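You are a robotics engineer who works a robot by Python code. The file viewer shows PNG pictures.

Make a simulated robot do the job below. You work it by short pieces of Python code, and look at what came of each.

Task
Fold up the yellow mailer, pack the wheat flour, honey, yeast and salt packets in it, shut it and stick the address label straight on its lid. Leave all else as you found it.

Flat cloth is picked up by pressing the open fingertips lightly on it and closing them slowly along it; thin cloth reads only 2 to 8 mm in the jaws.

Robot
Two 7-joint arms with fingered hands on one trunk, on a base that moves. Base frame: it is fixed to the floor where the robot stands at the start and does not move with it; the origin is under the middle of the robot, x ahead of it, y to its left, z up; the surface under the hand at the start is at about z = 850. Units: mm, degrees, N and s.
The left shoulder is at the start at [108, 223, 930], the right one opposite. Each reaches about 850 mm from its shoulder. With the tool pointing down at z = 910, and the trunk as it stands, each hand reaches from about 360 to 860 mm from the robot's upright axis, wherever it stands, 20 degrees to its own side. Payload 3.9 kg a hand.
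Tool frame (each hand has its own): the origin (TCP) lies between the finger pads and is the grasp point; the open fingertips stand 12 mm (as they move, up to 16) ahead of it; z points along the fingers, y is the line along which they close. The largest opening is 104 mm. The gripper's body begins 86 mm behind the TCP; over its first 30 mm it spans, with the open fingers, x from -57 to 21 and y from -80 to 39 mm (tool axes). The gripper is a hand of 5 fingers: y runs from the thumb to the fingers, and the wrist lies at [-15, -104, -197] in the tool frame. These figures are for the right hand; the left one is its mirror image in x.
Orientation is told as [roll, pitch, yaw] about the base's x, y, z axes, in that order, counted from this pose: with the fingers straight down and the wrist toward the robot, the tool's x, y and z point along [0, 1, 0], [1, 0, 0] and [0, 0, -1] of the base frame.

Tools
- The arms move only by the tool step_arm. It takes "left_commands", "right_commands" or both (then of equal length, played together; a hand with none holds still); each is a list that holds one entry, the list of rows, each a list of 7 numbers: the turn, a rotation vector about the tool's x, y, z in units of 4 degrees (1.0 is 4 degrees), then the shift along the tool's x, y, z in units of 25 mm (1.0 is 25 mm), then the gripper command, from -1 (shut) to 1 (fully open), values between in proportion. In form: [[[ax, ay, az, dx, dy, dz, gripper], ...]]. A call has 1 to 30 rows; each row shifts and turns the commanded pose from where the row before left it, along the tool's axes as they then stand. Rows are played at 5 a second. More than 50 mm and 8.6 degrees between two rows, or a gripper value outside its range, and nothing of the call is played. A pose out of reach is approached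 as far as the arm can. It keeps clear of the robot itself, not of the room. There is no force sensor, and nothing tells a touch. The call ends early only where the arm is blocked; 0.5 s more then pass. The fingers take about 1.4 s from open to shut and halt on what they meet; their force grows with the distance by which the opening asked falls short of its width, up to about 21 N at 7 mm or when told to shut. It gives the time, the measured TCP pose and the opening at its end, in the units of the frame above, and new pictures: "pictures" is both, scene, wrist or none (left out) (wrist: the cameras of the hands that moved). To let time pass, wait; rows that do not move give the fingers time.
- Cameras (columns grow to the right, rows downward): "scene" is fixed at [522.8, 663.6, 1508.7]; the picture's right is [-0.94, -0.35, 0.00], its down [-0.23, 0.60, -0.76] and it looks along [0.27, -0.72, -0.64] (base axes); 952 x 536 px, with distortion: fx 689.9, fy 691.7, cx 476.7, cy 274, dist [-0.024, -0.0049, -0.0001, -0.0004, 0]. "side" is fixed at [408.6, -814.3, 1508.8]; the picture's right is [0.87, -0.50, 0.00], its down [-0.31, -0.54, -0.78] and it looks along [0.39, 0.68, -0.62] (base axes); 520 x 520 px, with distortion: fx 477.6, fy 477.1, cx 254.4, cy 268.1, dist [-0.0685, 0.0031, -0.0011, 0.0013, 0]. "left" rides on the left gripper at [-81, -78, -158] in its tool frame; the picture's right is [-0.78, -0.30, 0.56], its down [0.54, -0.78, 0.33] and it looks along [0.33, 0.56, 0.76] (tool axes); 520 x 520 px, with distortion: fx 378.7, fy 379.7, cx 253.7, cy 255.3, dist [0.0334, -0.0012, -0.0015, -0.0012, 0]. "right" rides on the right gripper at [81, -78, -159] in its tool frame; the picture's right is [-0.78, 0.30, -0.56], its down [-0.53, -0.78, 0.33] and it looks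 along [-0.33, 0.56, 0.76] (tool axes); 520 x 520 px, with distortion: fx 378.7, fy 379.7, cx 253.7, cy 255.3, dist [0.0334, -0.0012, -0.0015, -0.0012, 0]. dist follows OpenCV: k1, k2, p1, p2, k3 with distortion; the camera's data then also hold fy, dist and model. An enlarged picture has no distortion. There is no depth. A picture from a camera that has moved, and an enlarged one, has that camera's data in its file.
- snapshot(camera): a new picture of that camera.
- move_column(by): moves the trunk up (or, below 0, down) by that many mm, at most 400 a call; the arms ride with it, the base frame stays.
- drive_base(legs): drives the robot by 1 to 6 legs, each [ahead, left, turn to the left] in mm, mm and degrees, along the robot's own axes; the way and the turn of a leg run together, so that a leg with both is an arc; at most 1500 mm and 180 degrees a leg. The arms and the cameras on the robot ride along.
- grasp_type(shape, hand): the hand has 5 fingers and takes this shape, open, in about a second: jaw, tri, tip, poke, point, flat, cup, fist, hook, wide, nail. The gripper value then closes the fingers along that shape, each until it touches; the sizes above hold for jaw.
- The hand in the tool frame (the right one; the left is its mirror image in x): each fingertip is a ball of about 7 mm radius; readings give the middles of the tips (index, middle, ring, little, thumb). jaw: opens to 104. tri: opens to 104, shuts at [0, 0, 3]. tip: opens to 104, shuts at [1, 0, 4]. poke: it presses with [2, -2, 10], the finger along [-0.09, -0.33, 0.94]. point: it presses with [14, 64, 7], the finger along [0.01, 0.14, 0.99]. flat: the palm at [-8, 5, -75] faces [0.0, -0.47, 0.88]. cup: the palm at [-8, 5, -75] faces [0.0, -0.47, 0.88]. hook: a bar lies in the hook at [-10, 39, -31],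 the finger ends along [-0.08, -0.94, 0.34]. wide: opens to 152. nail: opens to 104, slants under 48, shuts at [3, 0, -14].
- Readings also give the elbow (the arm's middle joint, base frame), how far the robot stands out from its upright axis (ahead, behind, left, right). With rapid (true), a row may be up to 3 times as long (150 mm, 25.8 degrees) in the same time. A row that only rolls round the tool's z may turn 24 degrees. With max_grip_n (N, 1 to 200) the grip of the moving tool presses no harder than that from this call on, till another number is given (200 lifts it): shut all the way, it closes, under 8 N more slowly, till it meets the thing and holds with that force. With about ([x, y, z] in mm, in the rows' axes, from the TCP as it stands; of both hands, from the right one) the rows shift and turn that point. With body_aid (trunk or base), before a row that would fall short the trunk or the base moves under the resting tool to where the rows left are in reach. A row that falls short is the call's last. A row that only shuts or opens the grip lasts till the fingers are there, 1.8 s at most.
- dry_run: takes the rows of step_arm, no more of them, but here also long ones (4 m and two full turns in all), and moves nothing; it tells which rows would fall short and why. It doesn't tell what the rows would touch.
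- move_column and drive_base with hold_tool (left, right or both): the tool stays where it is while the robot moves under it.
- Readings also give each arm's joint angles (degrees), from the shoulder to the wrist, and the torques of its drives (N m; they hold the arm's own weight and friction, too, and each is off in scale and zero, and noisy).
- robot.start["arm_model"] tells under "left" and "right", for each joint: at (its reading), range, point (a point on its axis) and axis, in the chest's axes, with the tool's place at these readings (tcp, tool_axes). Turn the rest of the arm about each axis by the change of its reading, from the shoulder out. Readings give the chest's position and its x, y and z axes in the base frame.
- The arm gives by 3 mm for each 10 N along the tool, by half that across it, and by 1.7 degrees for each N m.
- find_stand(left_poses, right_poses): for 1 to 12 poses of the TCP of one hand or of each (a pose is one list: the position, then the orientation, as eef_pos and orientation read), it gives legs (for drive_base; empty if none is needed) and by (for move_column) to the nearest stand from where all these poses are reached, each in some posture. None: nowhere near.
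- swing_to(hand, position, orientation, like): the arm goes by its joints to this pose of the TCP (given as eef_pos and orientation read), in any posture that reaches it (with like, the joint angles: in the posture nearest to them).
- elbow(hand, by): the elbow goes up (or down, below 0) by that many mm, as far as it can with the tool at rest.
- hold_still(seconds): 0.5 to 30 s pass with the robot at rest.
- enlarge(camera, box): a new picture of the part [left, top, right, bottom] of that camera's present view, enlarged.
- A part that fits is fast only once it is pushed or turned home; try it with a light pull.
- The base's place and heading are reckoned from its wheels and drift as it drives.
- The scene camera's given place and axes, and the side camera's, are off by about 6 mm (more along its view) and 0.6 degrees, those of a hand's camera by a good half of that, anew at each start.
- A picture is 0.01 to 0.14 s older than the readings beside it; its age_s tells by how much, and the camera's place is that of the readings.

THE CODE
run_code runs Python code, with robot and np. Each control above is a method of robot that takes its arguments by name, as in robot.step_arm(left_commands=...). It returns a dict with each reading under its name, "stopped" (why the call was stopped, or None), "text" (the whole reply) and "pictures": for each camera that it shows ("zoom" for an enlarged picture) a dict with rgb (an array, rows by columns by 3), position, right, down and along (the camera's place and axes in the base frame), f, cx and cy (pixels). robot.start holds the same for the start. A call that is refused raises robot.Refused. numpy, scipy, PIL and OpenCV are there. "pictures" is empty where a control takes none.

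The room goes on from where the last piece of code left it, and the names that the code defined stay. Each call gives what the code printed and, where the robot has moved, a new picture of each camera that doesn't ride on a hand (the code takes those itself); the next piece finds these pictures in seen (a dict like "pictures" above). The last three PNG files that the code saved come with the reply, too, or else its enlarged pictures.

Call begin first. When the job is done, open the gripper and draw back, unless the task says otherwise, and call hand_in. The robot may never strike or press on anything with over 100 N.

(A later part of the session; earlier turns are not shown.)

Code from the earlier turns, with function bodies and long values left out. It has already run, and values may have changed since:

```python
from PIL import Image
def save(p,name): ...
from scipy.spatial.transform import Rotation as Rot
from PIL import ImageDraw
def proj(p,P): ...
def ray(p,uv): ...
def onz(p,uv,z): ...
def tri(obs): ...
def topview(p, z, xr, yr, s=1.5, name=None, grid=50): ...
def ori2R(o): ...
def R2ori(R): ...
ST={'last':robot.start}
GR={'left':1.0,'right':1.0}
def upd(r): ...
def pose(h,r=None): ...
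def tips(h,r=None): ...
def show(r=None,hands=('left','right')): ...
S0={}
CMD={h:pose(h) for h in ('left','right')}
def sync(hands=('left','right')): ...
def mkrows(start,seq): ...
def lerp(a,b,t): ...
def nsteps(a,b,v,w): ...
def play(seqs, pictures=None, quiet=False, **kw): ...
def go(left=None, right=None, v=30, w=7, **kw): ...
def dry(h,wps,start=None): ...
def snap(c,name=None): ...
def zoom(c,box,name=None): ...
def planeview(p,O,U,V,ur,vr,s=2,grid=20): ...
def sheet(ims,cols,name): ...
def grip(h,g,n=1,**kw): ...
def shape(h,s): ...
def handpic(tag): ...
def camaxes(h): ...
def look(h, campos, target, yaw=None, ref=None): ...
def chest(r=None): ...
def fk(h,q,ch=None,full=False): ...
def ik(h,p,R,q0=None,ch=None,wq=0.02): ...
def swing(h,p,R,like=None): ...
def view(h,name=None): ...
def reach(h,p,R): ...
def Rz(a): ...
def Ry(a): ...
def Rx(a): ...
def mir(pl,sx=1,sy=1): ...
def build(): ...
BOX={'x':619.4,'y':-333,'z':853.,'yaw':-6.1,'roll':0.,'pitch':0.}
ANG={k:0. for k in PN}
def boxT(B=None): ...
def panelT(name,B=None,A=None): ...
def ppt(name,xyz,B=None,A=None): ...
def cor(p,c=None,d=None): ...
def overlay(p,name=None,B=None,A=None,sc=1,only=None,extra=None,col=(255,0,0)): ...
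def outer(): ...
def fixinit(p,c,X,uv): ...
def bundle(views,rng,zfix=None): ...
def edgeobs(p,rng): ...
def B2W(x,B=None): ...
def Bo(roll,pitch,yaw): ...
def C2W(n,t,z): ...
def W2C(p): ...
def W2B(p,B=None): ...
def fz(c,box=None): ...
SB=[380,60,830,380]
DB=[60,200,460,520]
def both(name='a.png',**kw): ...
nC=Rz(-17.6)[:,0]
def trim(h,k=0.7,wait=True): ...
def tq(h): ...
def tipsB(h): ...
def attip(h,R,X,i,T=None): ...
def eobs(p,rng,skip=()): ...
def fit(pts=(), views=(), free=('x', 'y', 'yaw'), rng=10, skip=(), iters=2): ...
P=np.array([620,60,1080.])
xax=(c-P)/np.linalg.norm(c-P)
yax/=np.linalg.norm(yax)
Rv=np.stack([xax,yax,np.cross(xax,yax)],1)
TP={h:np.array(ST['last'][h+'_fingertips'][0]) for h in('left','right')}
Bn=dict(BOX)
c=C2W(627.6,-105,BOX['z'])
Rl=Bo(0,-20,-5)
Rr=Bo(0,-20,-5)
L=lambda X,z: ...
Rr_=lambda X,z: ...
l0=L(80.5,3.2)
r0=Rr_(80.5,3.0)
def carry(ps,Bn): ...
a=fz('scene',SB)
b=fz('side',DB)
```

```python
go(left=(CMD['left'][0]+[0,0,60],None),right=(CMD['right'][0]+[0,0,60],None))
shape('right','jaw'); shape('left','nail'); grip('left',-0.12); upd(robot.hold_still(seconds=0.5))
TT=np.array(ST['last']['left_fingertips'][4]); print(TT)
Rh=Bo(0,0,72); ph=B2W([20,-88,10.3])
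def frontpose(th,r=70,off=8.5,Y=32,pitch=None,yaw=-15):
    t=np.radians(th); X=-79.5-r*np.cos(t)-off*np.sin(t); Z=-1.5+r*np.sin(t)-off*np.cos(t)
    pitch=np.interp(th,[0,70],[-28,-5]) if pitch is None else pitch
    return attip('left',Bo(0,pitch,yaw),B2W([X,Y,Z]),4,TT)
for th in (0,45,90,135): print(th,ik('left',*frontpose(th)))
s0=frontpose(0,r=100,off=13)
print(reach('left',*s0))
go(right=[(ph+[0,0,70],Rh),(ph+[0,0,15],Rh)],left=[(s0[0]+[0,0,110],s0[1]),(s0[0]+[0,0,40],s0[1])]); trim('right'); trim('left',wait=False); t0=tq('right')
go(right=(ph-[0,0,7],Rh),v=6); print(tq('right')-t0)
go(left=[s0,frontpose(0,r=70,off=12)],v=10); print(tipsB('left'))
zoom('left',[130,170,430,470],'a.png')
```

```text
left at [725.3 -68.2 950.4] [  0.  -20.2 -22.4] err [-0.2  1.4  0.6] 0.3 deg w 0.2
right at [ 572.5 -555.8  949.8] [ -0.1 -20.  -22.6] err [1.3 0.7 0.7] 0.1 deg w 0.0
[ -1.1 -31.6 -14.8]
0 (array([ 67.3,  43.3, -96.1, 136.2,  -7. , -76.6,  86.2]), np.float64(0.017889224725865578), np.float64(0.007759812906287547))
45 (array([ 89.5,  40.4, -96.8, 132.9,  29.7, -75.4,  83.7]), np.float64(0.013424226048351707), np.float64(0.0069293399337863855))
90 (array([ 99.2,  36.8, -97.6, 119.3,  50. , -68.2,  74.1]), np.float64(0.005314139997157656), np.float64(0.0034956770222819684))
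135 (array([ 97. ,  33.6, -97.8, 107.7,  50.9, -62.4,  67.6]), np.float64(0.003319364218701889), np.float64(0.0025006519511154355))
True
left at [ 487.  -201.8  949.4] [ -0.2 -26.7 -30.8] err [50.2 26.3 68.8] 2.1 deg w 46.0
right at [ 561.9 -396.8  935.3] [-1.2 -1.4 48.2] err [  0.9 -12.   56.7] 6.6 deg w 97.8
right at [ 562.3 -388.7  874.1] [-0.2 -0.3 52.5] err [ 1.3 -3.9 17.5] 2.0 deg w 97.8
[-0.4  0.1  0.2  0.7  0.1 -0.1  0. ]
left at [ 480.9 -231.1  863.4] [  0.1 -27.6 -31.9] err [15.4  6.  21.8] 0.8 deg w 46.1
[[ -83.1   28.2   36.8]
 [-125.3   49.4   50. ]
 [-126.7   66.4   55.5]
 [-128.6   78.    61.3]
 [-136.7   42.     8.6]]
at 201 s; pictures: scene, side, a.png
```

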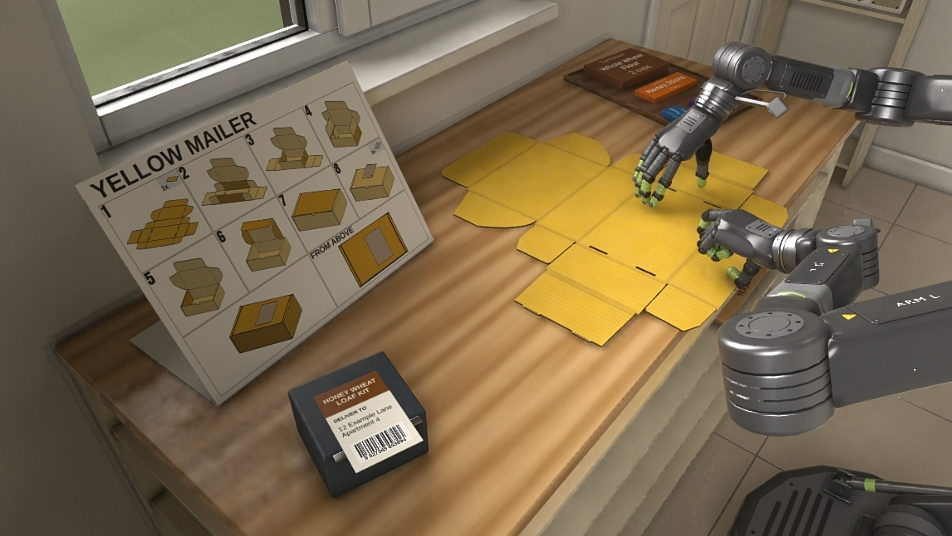

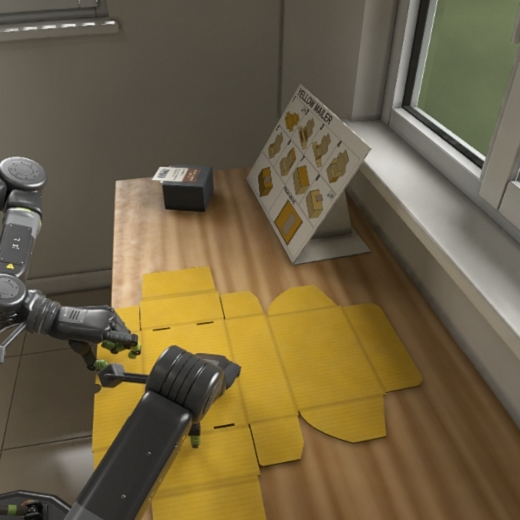

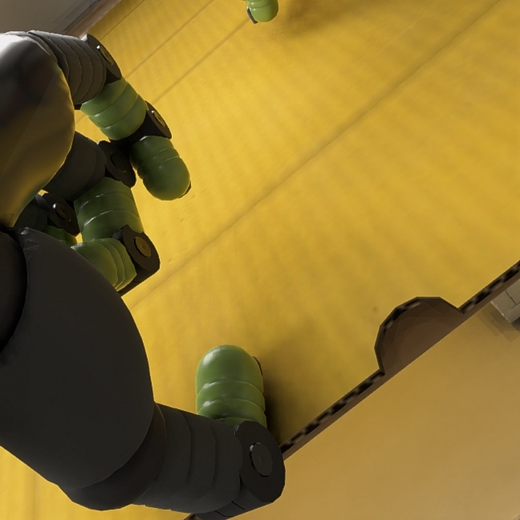

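```python
print(ST['last']['text'][:300]); print([k for k in ST['last'].keys()])
class Short(Exception): pass
KNOWN=('time','left_','right_','trunk','robot x','stands','chest')
def extra(r): return [l for l in r['text'].split('\n') if l.strip() and not l.startswith(KNOWN)]
def play(seqs,pictures=None,quiet=False,tol=14,**kw):
    n=len(next(iter(seqs.values()))); r=None
    for i in range(0,n,30):
        a={}
        for h,s in seqs.items(): a[h+'_commands']=[mkrows(CMD[h],s[i:i+30])]
        if pictures and i+30>=n: a['pictures']=pictures
        r=upd(robot.step_arm(**a,**kw))
        for h,s in seqs.items():
            e=s[i:i+30][-1]; CMD[h]=(np.asarray(e[0],float),e[1]); GR[h]=e[2]
        ex=extra(r)
        if ex: print('NOTE',ex)
        err=max(np.linalg.norm(pose(h)[0]-CMD[h][0]) for h in seqs)
        if r['stopped'] or err>tol or any('short' in l for l in ex):
            print('STOPPED:',r['stopped'],'err %.1f'%err,{h:(pose(h)[0]-CMD[h][0]).round(1).tolist() for h in seqs}); sync(list(seqs)); show(); raise Short()
    if not quiet:
        for h in seqs:
            p,R=pose(h); e=seqs[h][-1]
            print(h,'atB',W2B(p),'err',boxT()[0].T@(p-e[0]),'%.1f deg'%np.degrees(Rot.from_matrix(R.T@e[1]).magnitude()),'w',r[h+'_width'])
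    return r
sync(); show()
go(left=(CMD['left'][0]+[0,0,50],None),right=(CMD['right'][0]+[0,0,30],None))
a=fz('scene',SB); b=fz('side',DB); BOX['x']+=15; BOX['yaw']=-20; fit(views=[a,b],rng=22,iters=4); sheet([overlay(a),overlay(b)],2,'a.png'); print(W2C(B2W([0,0,0])))
```

```text
time: 200.4
left_eef_pos: [480.9, -231.1, 863.4]
left_orientation: [0.1, -27.6, -31.9]
left_width: 46.1
left_shape: nail
left_fingertips: [[-1.1, 30.5, -14.2], [9.0, -4.3, -47.2], [25.1, -6.7, -54.7], [35.9, -8.1, -62.0], [-1.1, -31.6, -14.8]]
left_joint angles: [80.0, 44.0, -104.5, 136.8, -1.8, -76
['stopped', 'text', 'time', 'left_eef_pos', 'left_orientation', 'left_width', 'left_shape', 'left_fingertips', 'left_joint angles', 'left_joint torques', 'left_elbow', 'right_eef_pos', 'right_orientation', 'right_width', 'right_shape', 'right_fingertips', 'right_joint angles', 'right_joint torques', 'right_elbow', "left joints allow a turn about the tool's z of", 'trunk travel left (down, up)', 'robot x, y, heading', 'stands out', 'chest position', 'chest axes', 'pictures']
t 200.4 stopped: None base [44.1, -193.3, -14.2] chest [42.6, -190.9, 1119.2]
  left [480.9, -231.1, 863.4] [0.1, -27.6, -31.9] w 46.1 nail q [80.0, 44.0, -104.5, 136.8, -1.8, -76.0, 92.8] elb [416.4, 165.3, 1044.3]
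  right [562.4, -388.9, 872.6] [-0.2, -0.3, 52.5] w 97.8 jaw q [69.8, 29.5, -58.5, 85.8, 78.4, -69.9, -20.2] elb [251.9, -625.3, 998.2]
NOTE ["left joints allow a turn about the tool's z of: [70.0, -40.0]", "right joints allow a turn about the tool's z of: [200.0, -90.0]"]
left atB [-103.7   35.    58.5] err [-1.   0.6 -1.6] 0.3 deg w 46.1
right atB [ 23.2 -91.3  50.1] err [0.6 0.2 0.8] 0.0 deg w 97.8
{'x': 578.3, 'y': -299.4, 'yaw': -18.2} n [105, 98] med res 0.14 
[ 641.7 -110.6  853.3]
at 204 s; pictures: scene, side, a.png
```

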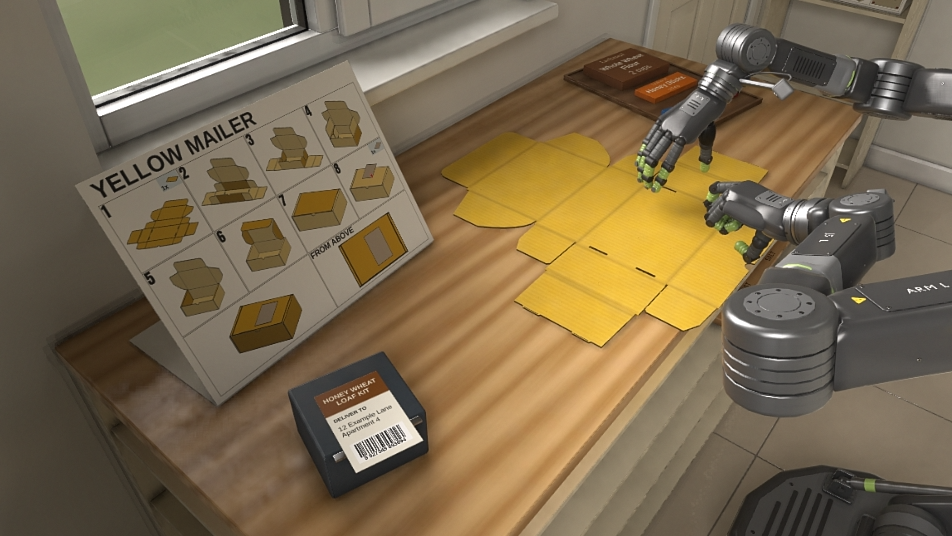

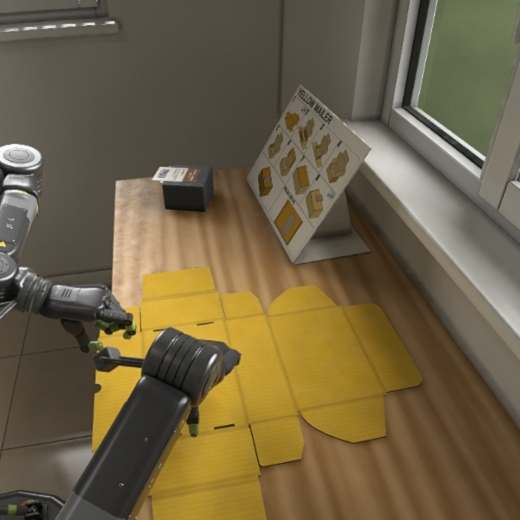

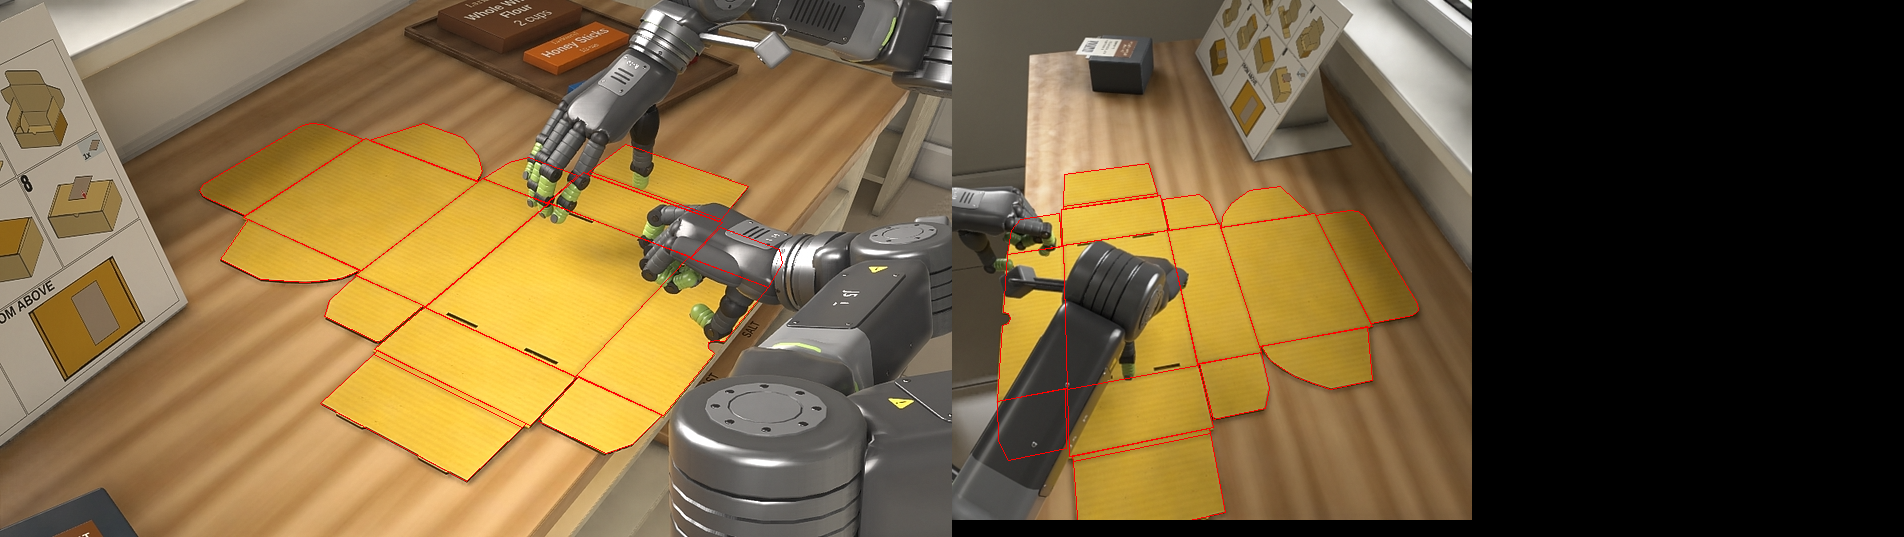

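```python
KNOWN=('time','left_','right_','trunk','robot x','stands','chest','left joints allow','right joints allow')
def plan(left=None,right=None,v=30,w=7,start=None):
    W={h:(x if isinstance(x,list) else [x]) for h,x in (('left',left),('right',right)) if x is not None}
    cur={h:(start or CMD)[h] for h in W}; g={h:GR[h] for h in W}; seqs={h:[] for h in W}; keys={h:[] for h in W}
    for k in range(max(len(x) for x in W.values())):
        tg={}
        for h in W:
            x=W[h][min(k,len(W[h])-1)]
            tg[h]=(np.asarray(x[0],float) if x[0] is not None else cur[h][0], x[1] if x[1] is not None else cur[h][1], x[2] if len(x)>2 and x[2] is not None else g[h])
        n=max(nsteps(cur[h],tg[h],v,w) for h in W)
        for h in W:
            for i in range(1,n+1):
                p,R=lerp(cur[h],tg[h],i/n); seqs[h].append((p,R,g[h]+(tg[h][2]-g[h])*i/n))
            cur[h]=tg[h][:2]; g[h]=tg[h][2]; keys[h].append(tg[h])
    return seqs,keys
def check(left=None,right=None,verbose=True):
    seqs,keys=plan(left,right,v=40,w=8)
    use=seqs if len(next(iter(seqs.values())))<=30 else keys
    if len(next(iter(use.values())))>30:
        n=len(next(iter(use.values()))); idx=np.unique(np.linspace(0,n-1,30).round().astype(int)); use={h:[s[i] for i in idx] for h,s in use.items()}
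    t=robot.dry_run(**{h+'_commands':[mkrows(CMD[h],s)] for h,s in use.items()})['text']
    ok='short' not in t
    if not ok and verbose: print('DRY:',len(next(iter(use.values()))),'rows;',t[:600])
    return ok
def go(left=None,right=None,v=30,w=7,chk=True,**kw):
    if chk and not check(left,right): raise Short()
    return play(plan(left,right,v,w)[0],**kw)
ph=B2W([20,-88,10.3]); Rh=Bo(0,0,72)
def frontpose(th,r=72,off=8.5,Y=34,pitch=None,yaw=-22):
    t=np.radians(th); X=-79.5-r*np.cos(t)-off*np.sin(t); Z=-1.5+r*np.sin(t)-off*np.cos(t)
    pitch=np.interp(th,[0,70],[-25,-5]) if pitch is None else pitch
    return attip('left',Bo(0,pitch,yaw),B2W([X,Y,Z]),4,TT)
s0=frontpose(0,r=96,off=13)
print(check(left=[(s0[0]+[0,0,40],s0[1]),s0,frontpose(0,off=12)]+[frontpose(t) for t in range(0,150,20)]))
show()
```

```text
True
t 203.7 stopped: None base [44.2, -193.3, -14.2] chest [43.4, -191.9, 1118.5]
  left [480.1, -230.2, 911.8] [0.1, -27.9, -31.9] w 46.1 nail q [86.1, 44.7, -100.2, 140.8, 7.4, -78.5, 90.4] elb [422.1, 167.6, 1073.9]
  right [563.0, -388.9, 903.4] [-0.2, -0.3, 52.5] w 97.8 jaw q [72.5, 29.4, -57.4, 86.4, 79.6, -72.8, -18.7] elb [257.9, -625.6, 1008.8]
at 206 s; pictures: scene, side
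```

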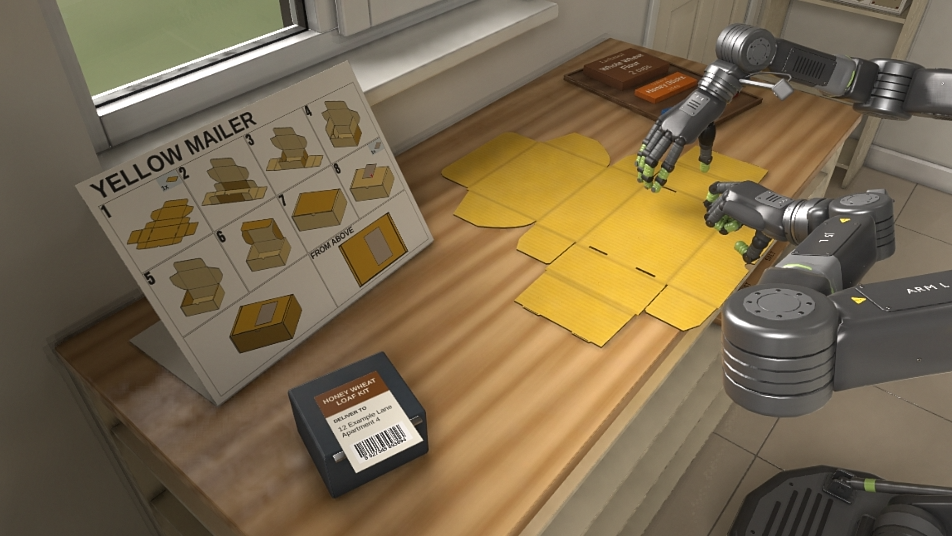

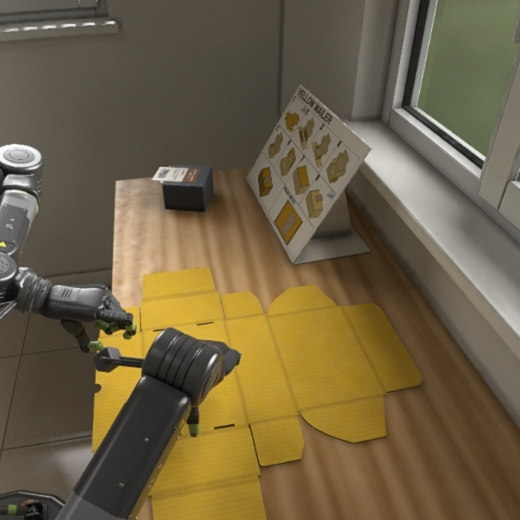

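```python
go(right=(ph+[0,0,15],Rh),left=(s0[0]+[0,0,40],s0[1])); trim('right'); trim('left',wait=False); t0=tq('right')
go(right=(ph-[0,0,7],Rh),v=6); print(tq('right')-t0)
go(left=[s0,frontpose(0,off=12)],v=10); print(tipsB('left')[[0,4]])
i1=zoom('left',[130,170,430,470]); tl=tq('left')
go(left=[frontpose(t) for t in (5,15,25,35,45)],v=8); print(tipsB('left')[[0,4]],tq('left')-tl)
ANG['front']=45
i2=zoom('left',[130,170,430,470]); sheet([Image.fromarray(i['rgb']) for i in (i1,i2)],2,'b.png'); both();
```

```text
left atB [-143.    24.2   23.1] err [-0.3  2.2 -2.3] 0.3 deg w 46.1
right atB [ 19.3 -85.8  26.6] err [-0.7  2.2  1.3] 0.3 deg w 97.8
right atB [ 21.2 -88.4  10.4] err [ 1.2 -0.4  7.1] 1.0 deg w 97.2
[-4.1  0.2 -3.7 -1.5 -0.6 -0.8 -0. ]
left atB [-120.2   21.2  -12.8] err [-1.4 -0.8  0.8] 0.3 deg w 46.1
[[-100.7   12.1   13.1]
 [-152.9   33.3  -12.9]]
left atB [-108.4   21.6   35.6] err [-3.9 -0.7  0. ] 0.2 deg w 45.9
[[ -84.    10.5   56. ]
 [-140.4   33.3   43.3]] [ 3.7 -1.4  3.8 -2.5 -0.6  0.8  0.1]
at 216 s; pictures: scene, side, b.png, a.png
```

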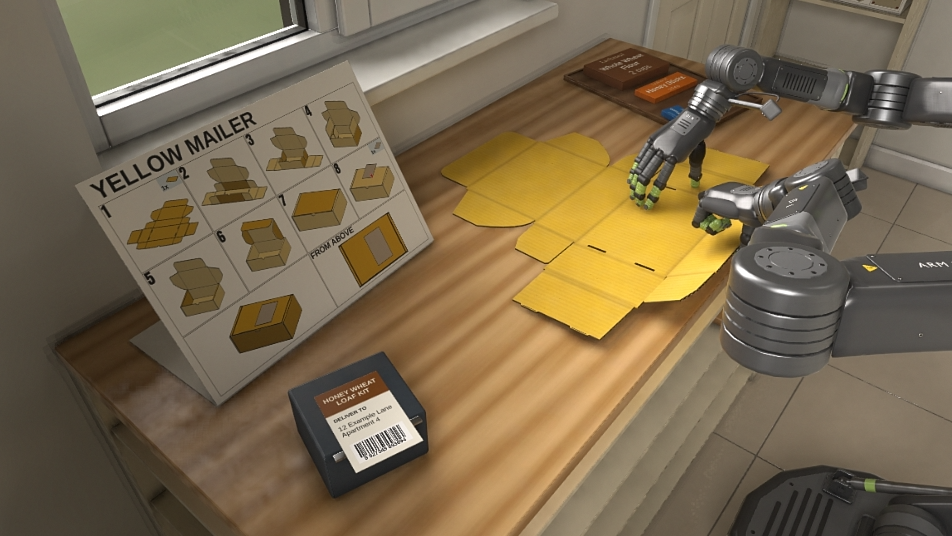

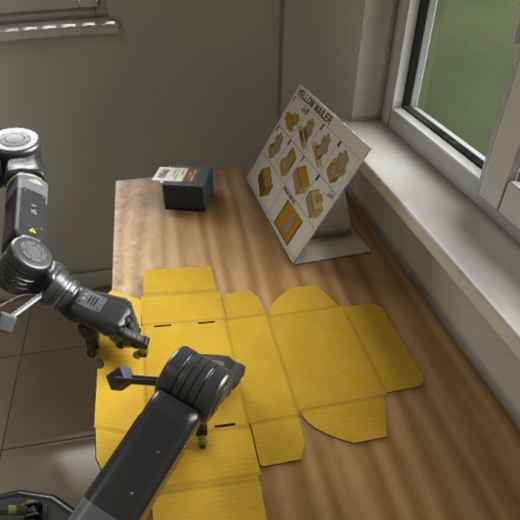

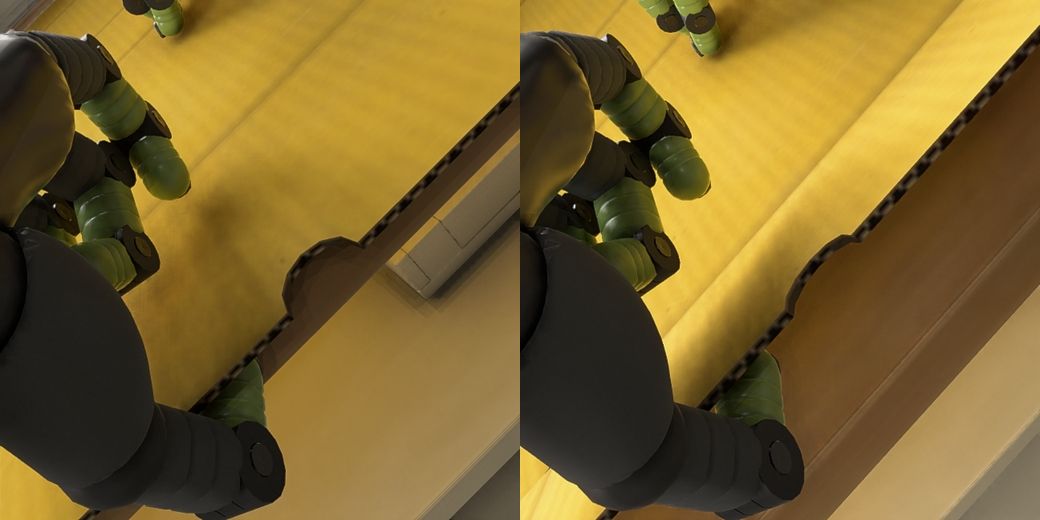

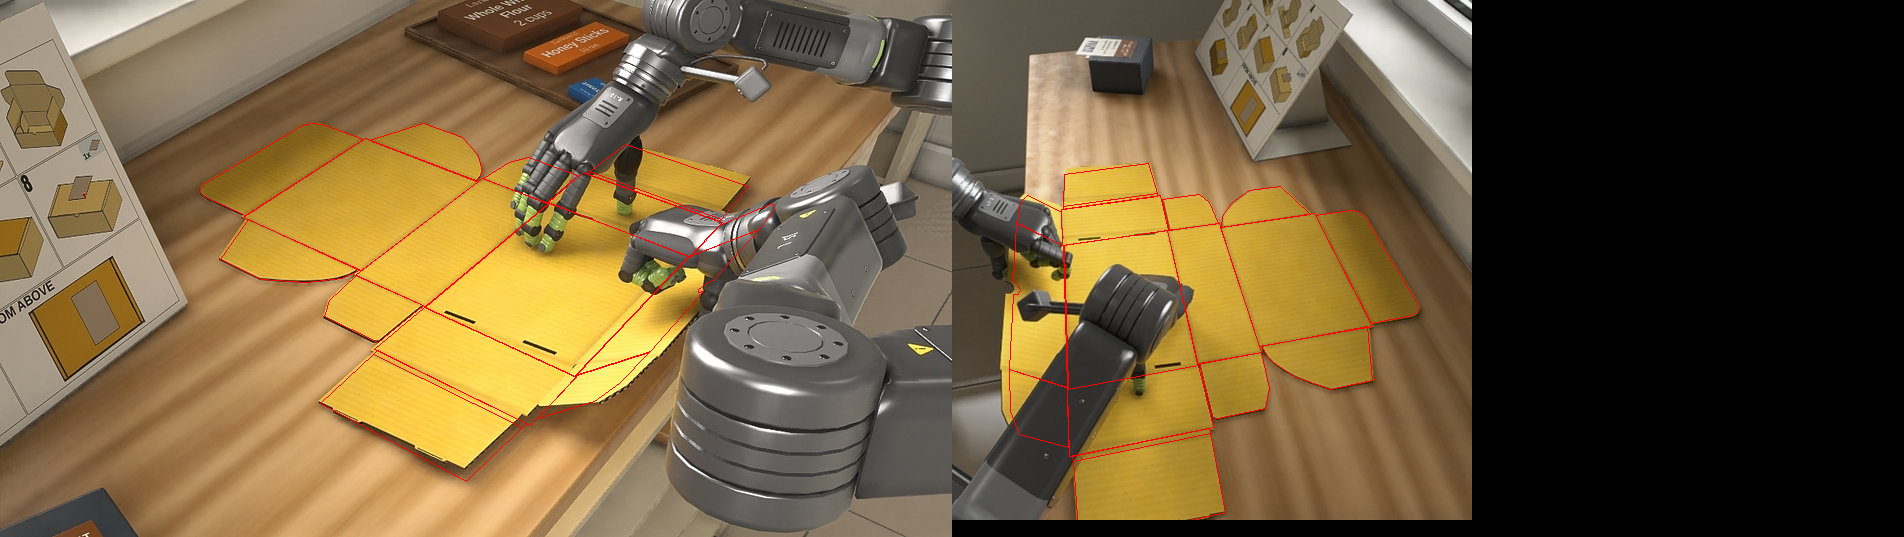

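```python
go(right=(ph-[0,0,12],Rh),v=6); print(tq('right')-t0)
go(left=[frontpose(t) for t in (55,65,75,85,95,105)],v=8); print(tipsB('left')[[0,4]],tq('left'))
ANG['front']=100
a,b=both(); save(fz('left'),'b.png')
```

```text
right atB [ 20.9 -87.3  11.2] err [ 0.9  0.7 12.9] 1.1 deg w 103.0
[-11.4   0.5  -7.6  -2.1  -0.6  -1.7  -0.1]
left atB [-40.3  20.   60.1] err [-2.  -2.8  1.8] 0.4 deg w 46.3
[[-13.7   7.9  76.9]
 [-70.4  31.2  71.8]] [14.3  0.6 10.7 -1.9 -1.2  0.4 -0.1]
at 221 s; pictures: scene, side, a.png, b.png
```

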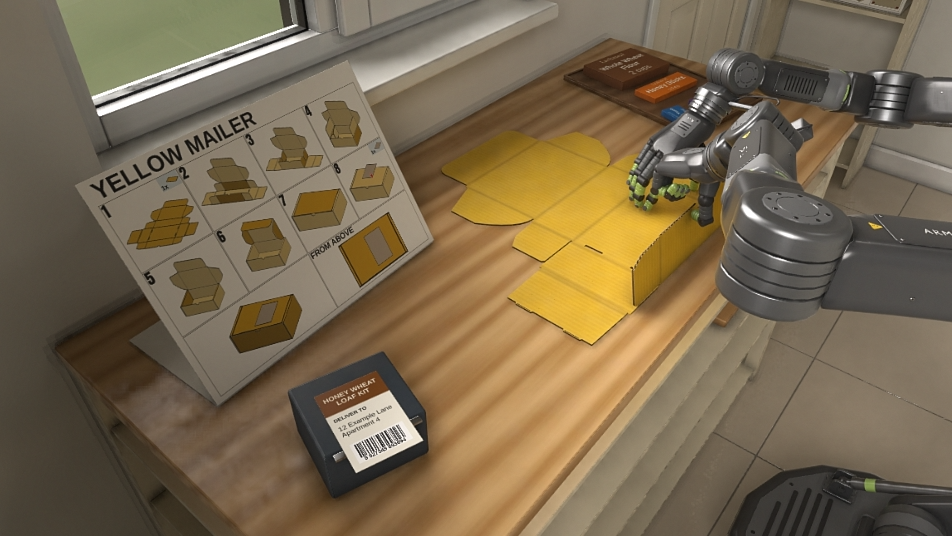

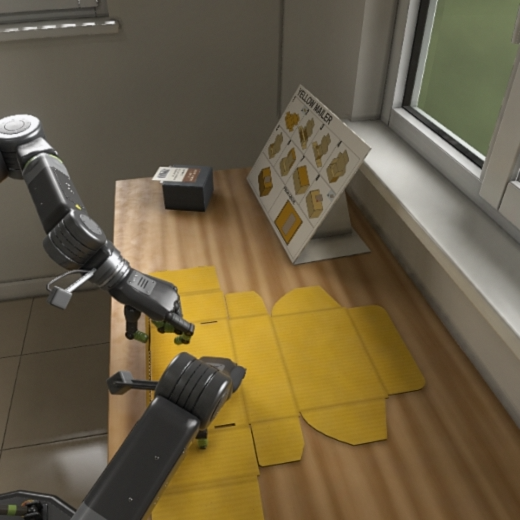

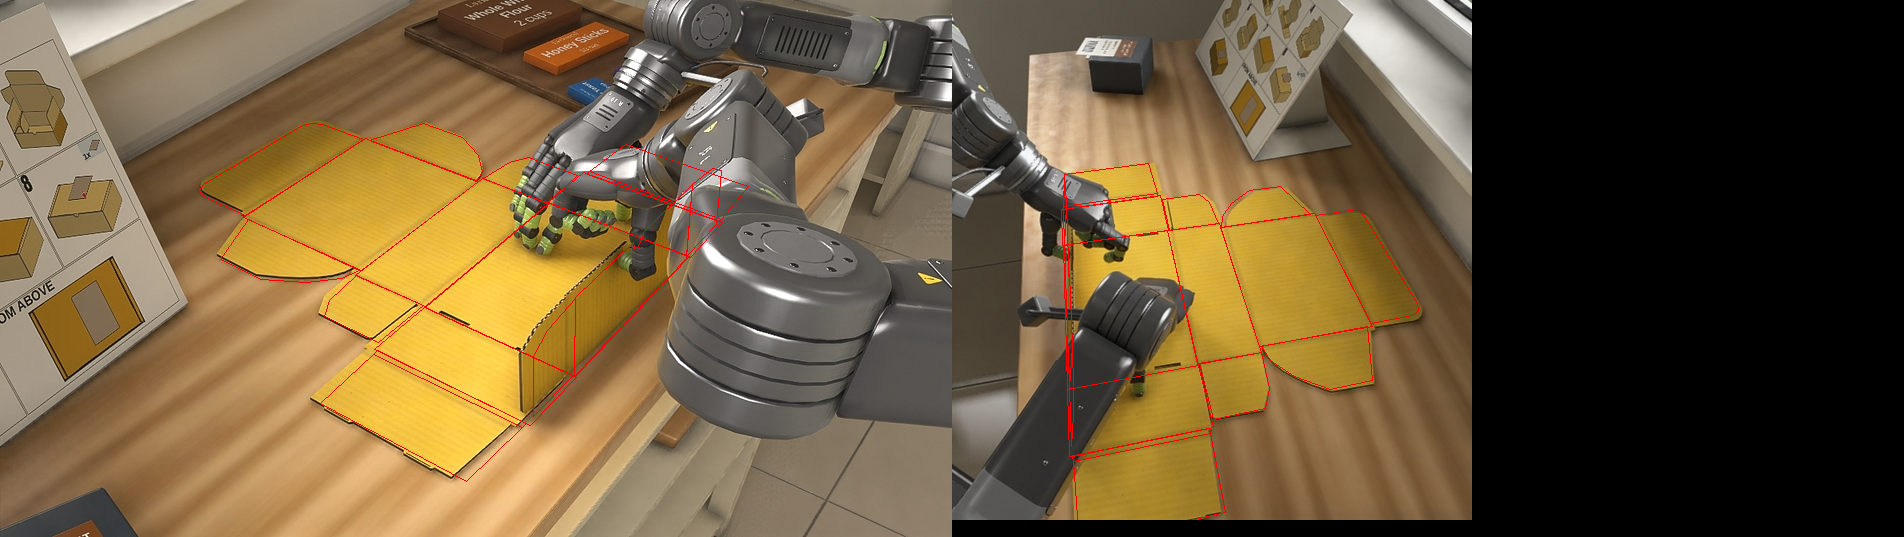

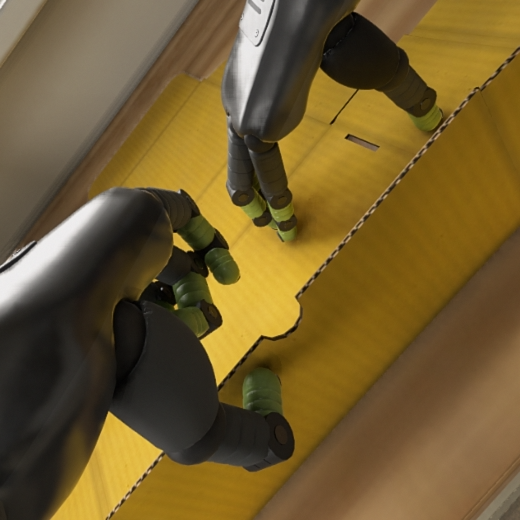

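```python
WALL=('front','fearL','fearR')
a=fz('scene',SB); b=fz('side',DB); fit(views=[a,b],rng=12,iters=2,skip=WALL)
fit(pts=[(a,'fearL',(-83,194.4,-3),(521,411)),(a,'fearL',(-145.2,194.4,-3),(521,349))],free=('front',))
go(left=[frontpose(t) for t in (90,75,60,45,30)],v=12); print(tq('left'))
a,b=both(); c=fz('left'); overlay(c,'b.png',sc=1.6)
```

```text
{'x': 583.1, 'y': -298.2, 'yaw': -19.7} n [83, 91] med res 0.12 
{'front': 102.4} n [] med res 3.37 [ 2.4  4.3 -0.7  4.6]
left atB [-116.    20.5   23.5] err [-2.3 -1.6  1.6] 0.2 deg w 45.8
[ 9.4 -0.1  7.3  0.5 -0.4  0.3  0. ]
at 228 s; pictures: scene, side, a.png, b.png
```

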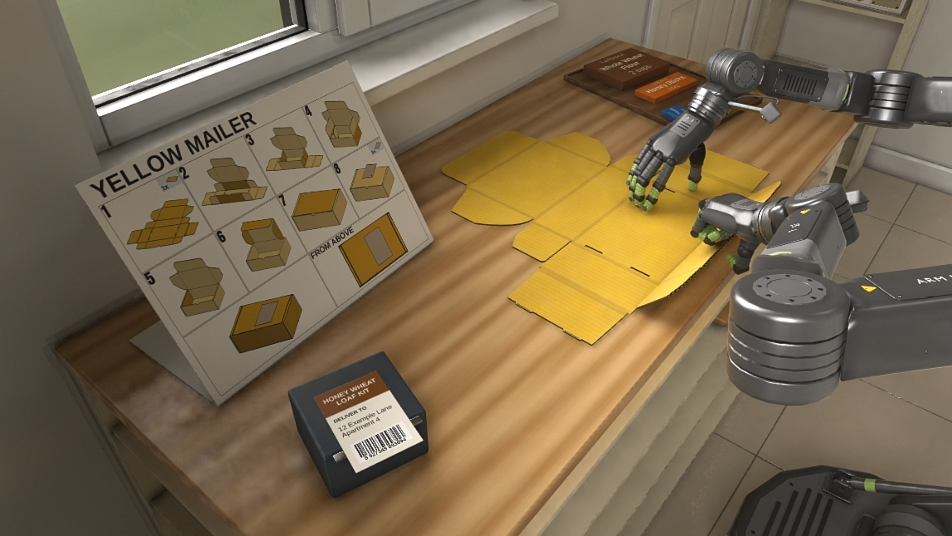

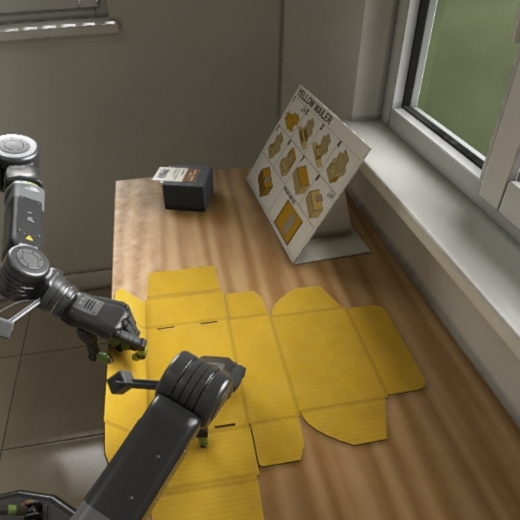

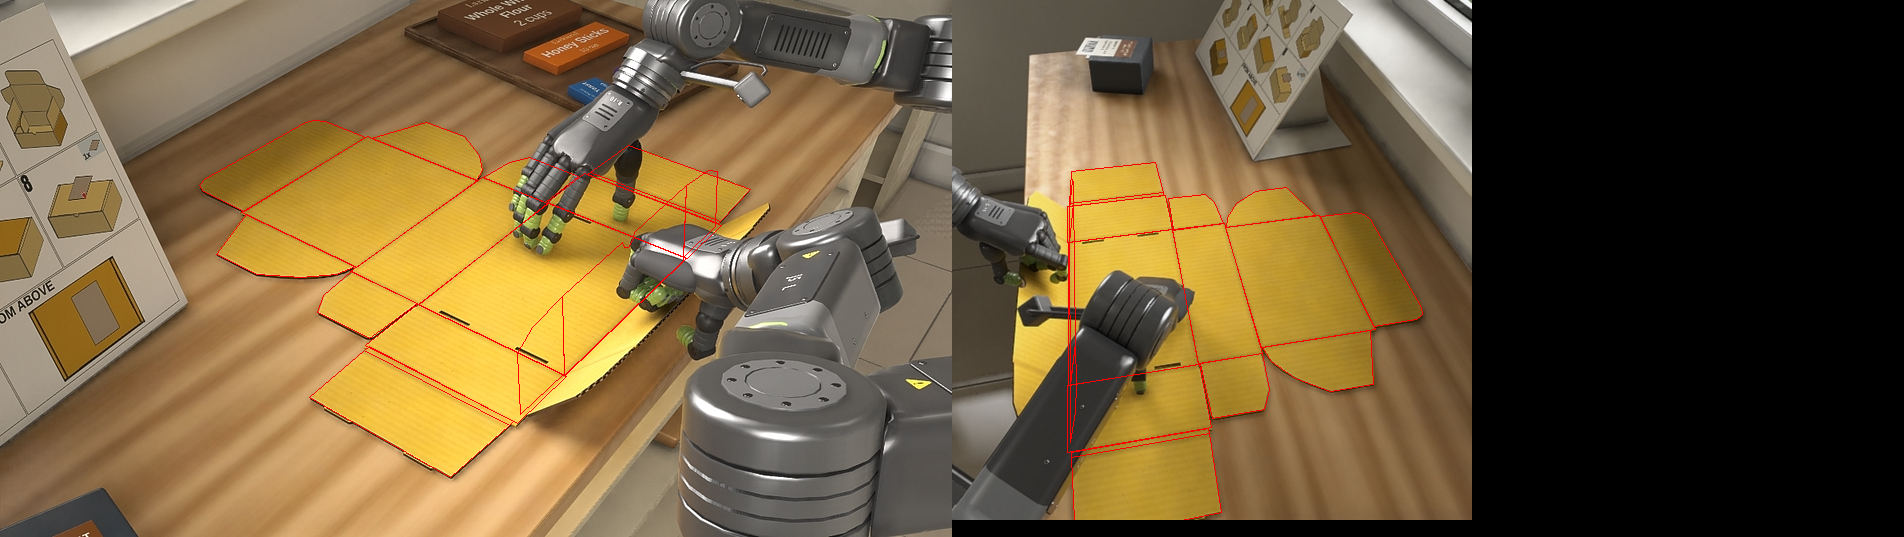

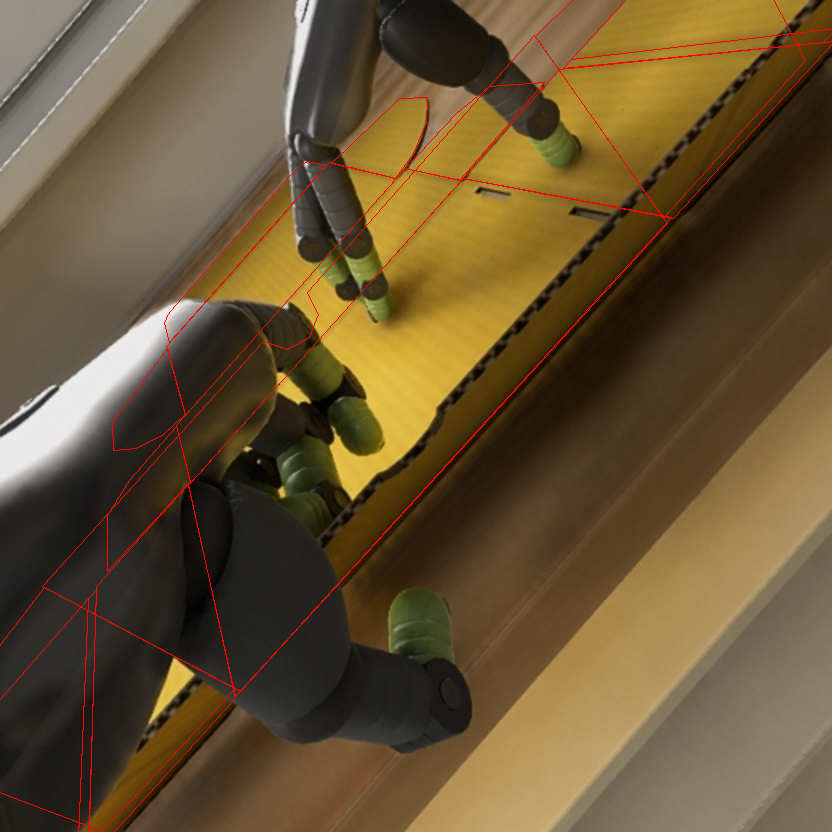

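```python
def anglefit(p,name,free,pts):
    fit(pts=[(p,k,xy,uv) for k,xy,uv in pts],free=free)
p,R=frontpose(48)
go(left=[(p,R),(p+[0,0,60],R)],v=12)
a=fz('scene',SB); c=fz('left'); b=fz('side',DB)
def sweep(p,key,vals,only,sc=1):
    I=Image.fromarray(p['rgb']).resize((int(p['rgb'].shape[1]*sc),int(p['rgb'].shape[0]*sc)),Image.BICUBIC); D=ImageDraw.Draw(I)
    for v in vals:
        for k,xy in only:
            A=dict(ANG); A[key]=v; u=(proj(p,ppt(k,xy,None,A))[0]+.5)*sc; D.ellipse([u[0]-1.5,u[1]-1.5,u[0]+1.5,u[1]+1.5],fill=(255,0,0))
            if v%20==0: D.text((u[0]+3,u[1]),str(v),fill=(0,255,255))
    return I
sheet([sweep(a,'front',range(0,181,10),[('fearL',(-145.2,194.4)),('fearR',(-145.2,-194.4))]),sweep(c,'front',range(0,181,10),[('front',(-161.6,-11))])],2,'a.png')
```

```text
left atB [-104.6   20.5   97.7] err [-2.4 -1.9 -0.3] 0.4 deg w 45.8
at 232 s; pictures: scene, side, a.png
```

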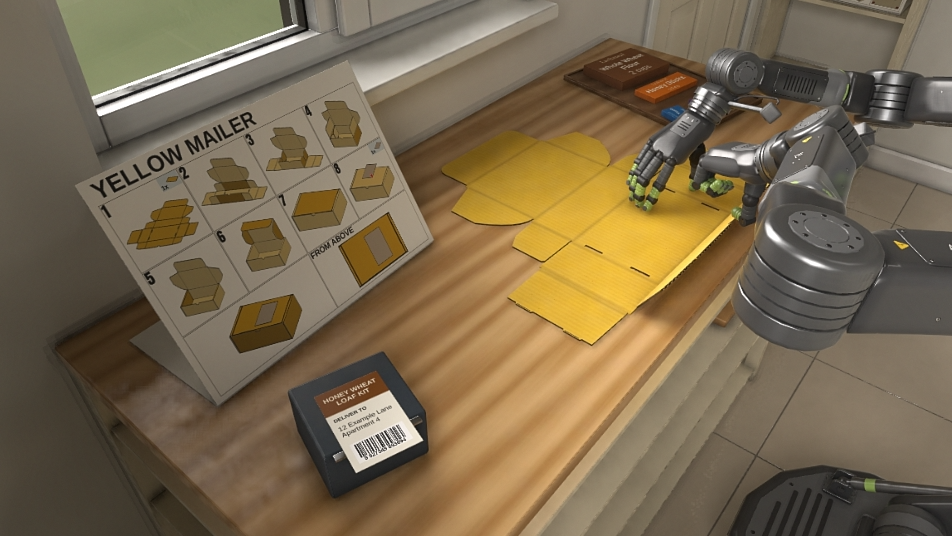

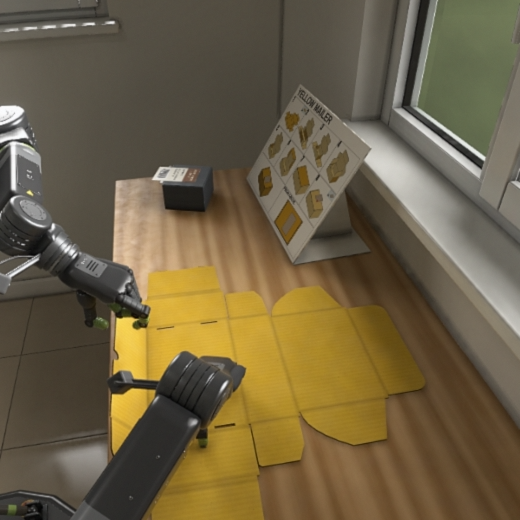

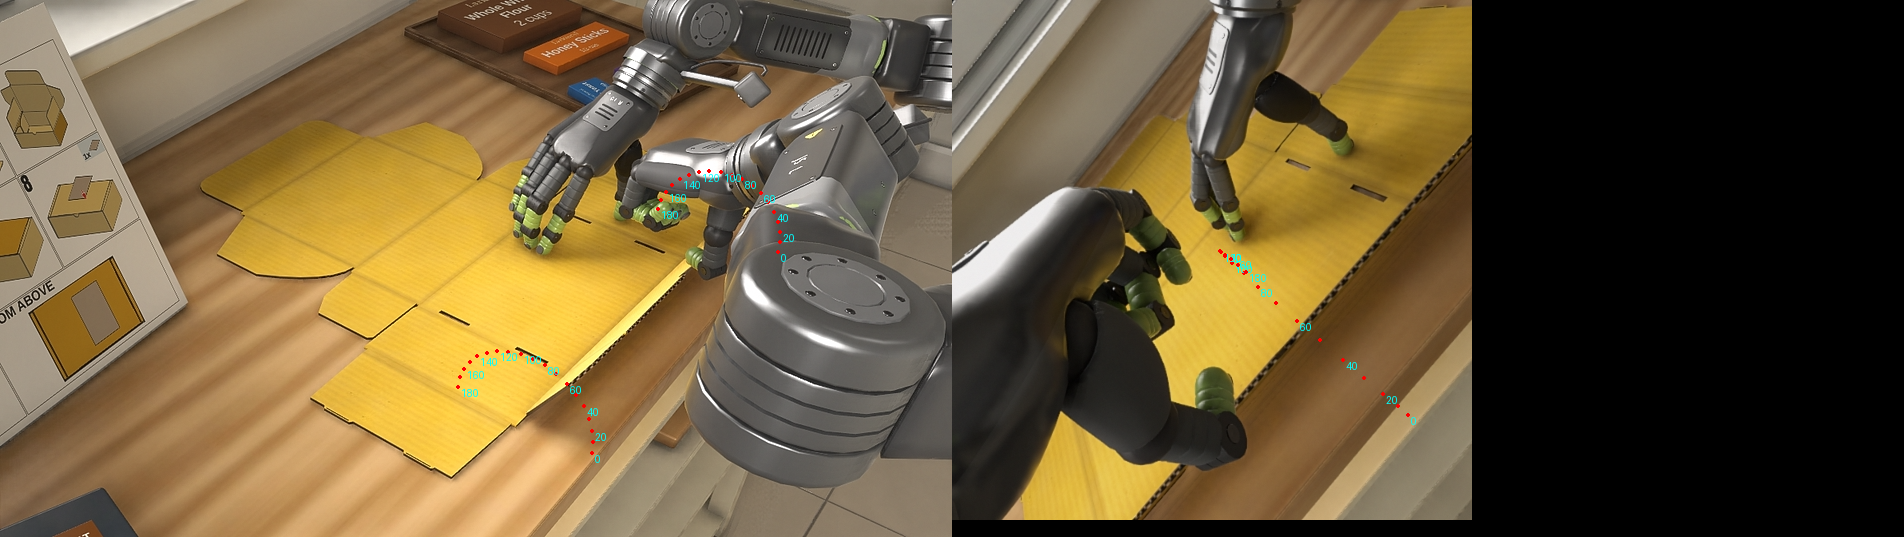

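```python
def fp(t,**k): return frontpose(t,Y=44,**k)
p,R=fp(52,off=14)
go(left=[(p+[0,0,50],R),(p,R)],v=15)
go(left=[fp(t) for t in (62,75,90,100,110,120,130,138)],v=8); print(tipsB('left')[[0,4]],tq('left'))
a=fz('scene',SB); c=fz('left'); s1=[sweep(a,'front',range(0,181,10),[('fearL',(-145.2,194.4)),('fearR',(-145.2,-194.4))]),sweep(c,'front',range(0,181,10),[('front',(-161.6,-11))])]
p,R=fp(92)
go(left=[fp(t) for t in (125,110,100,92)]+[(p+[0,0,50]-nC*6,R)],v=10)
a=fz('scene',SB); c=fz('left')
sheet(s1+[sweep(a,'front',range(0,181,10),[('fearL',(-145.2,194.4)),('fearR',(-145.2,-194.4))]),sweep(c,'front',range(0,181,10),[('front',(-161.6,-11))])],2,'a.png')
```

```text
left atB [-105.6   30.6   38.9] err [-2.4 -1.8  1.3] 0.2 deg w 45.8
left atB [-4.4 32.3 44.8] err [-3.5 -0.5  3.8] 0.4 deg w 46.2
[[ 22.1  20.2  61.6]
 [-34.4  42.8  56.9]] [13.9  0.4  9.5 -2.3 -1.2  0.7 -0.2]
left atB [-62.   31.1 108.6] err [-1.3 -1.5 -0.2] 0.4 deg w 45.6
at 245 s; pictures: scene, side, a.png
```

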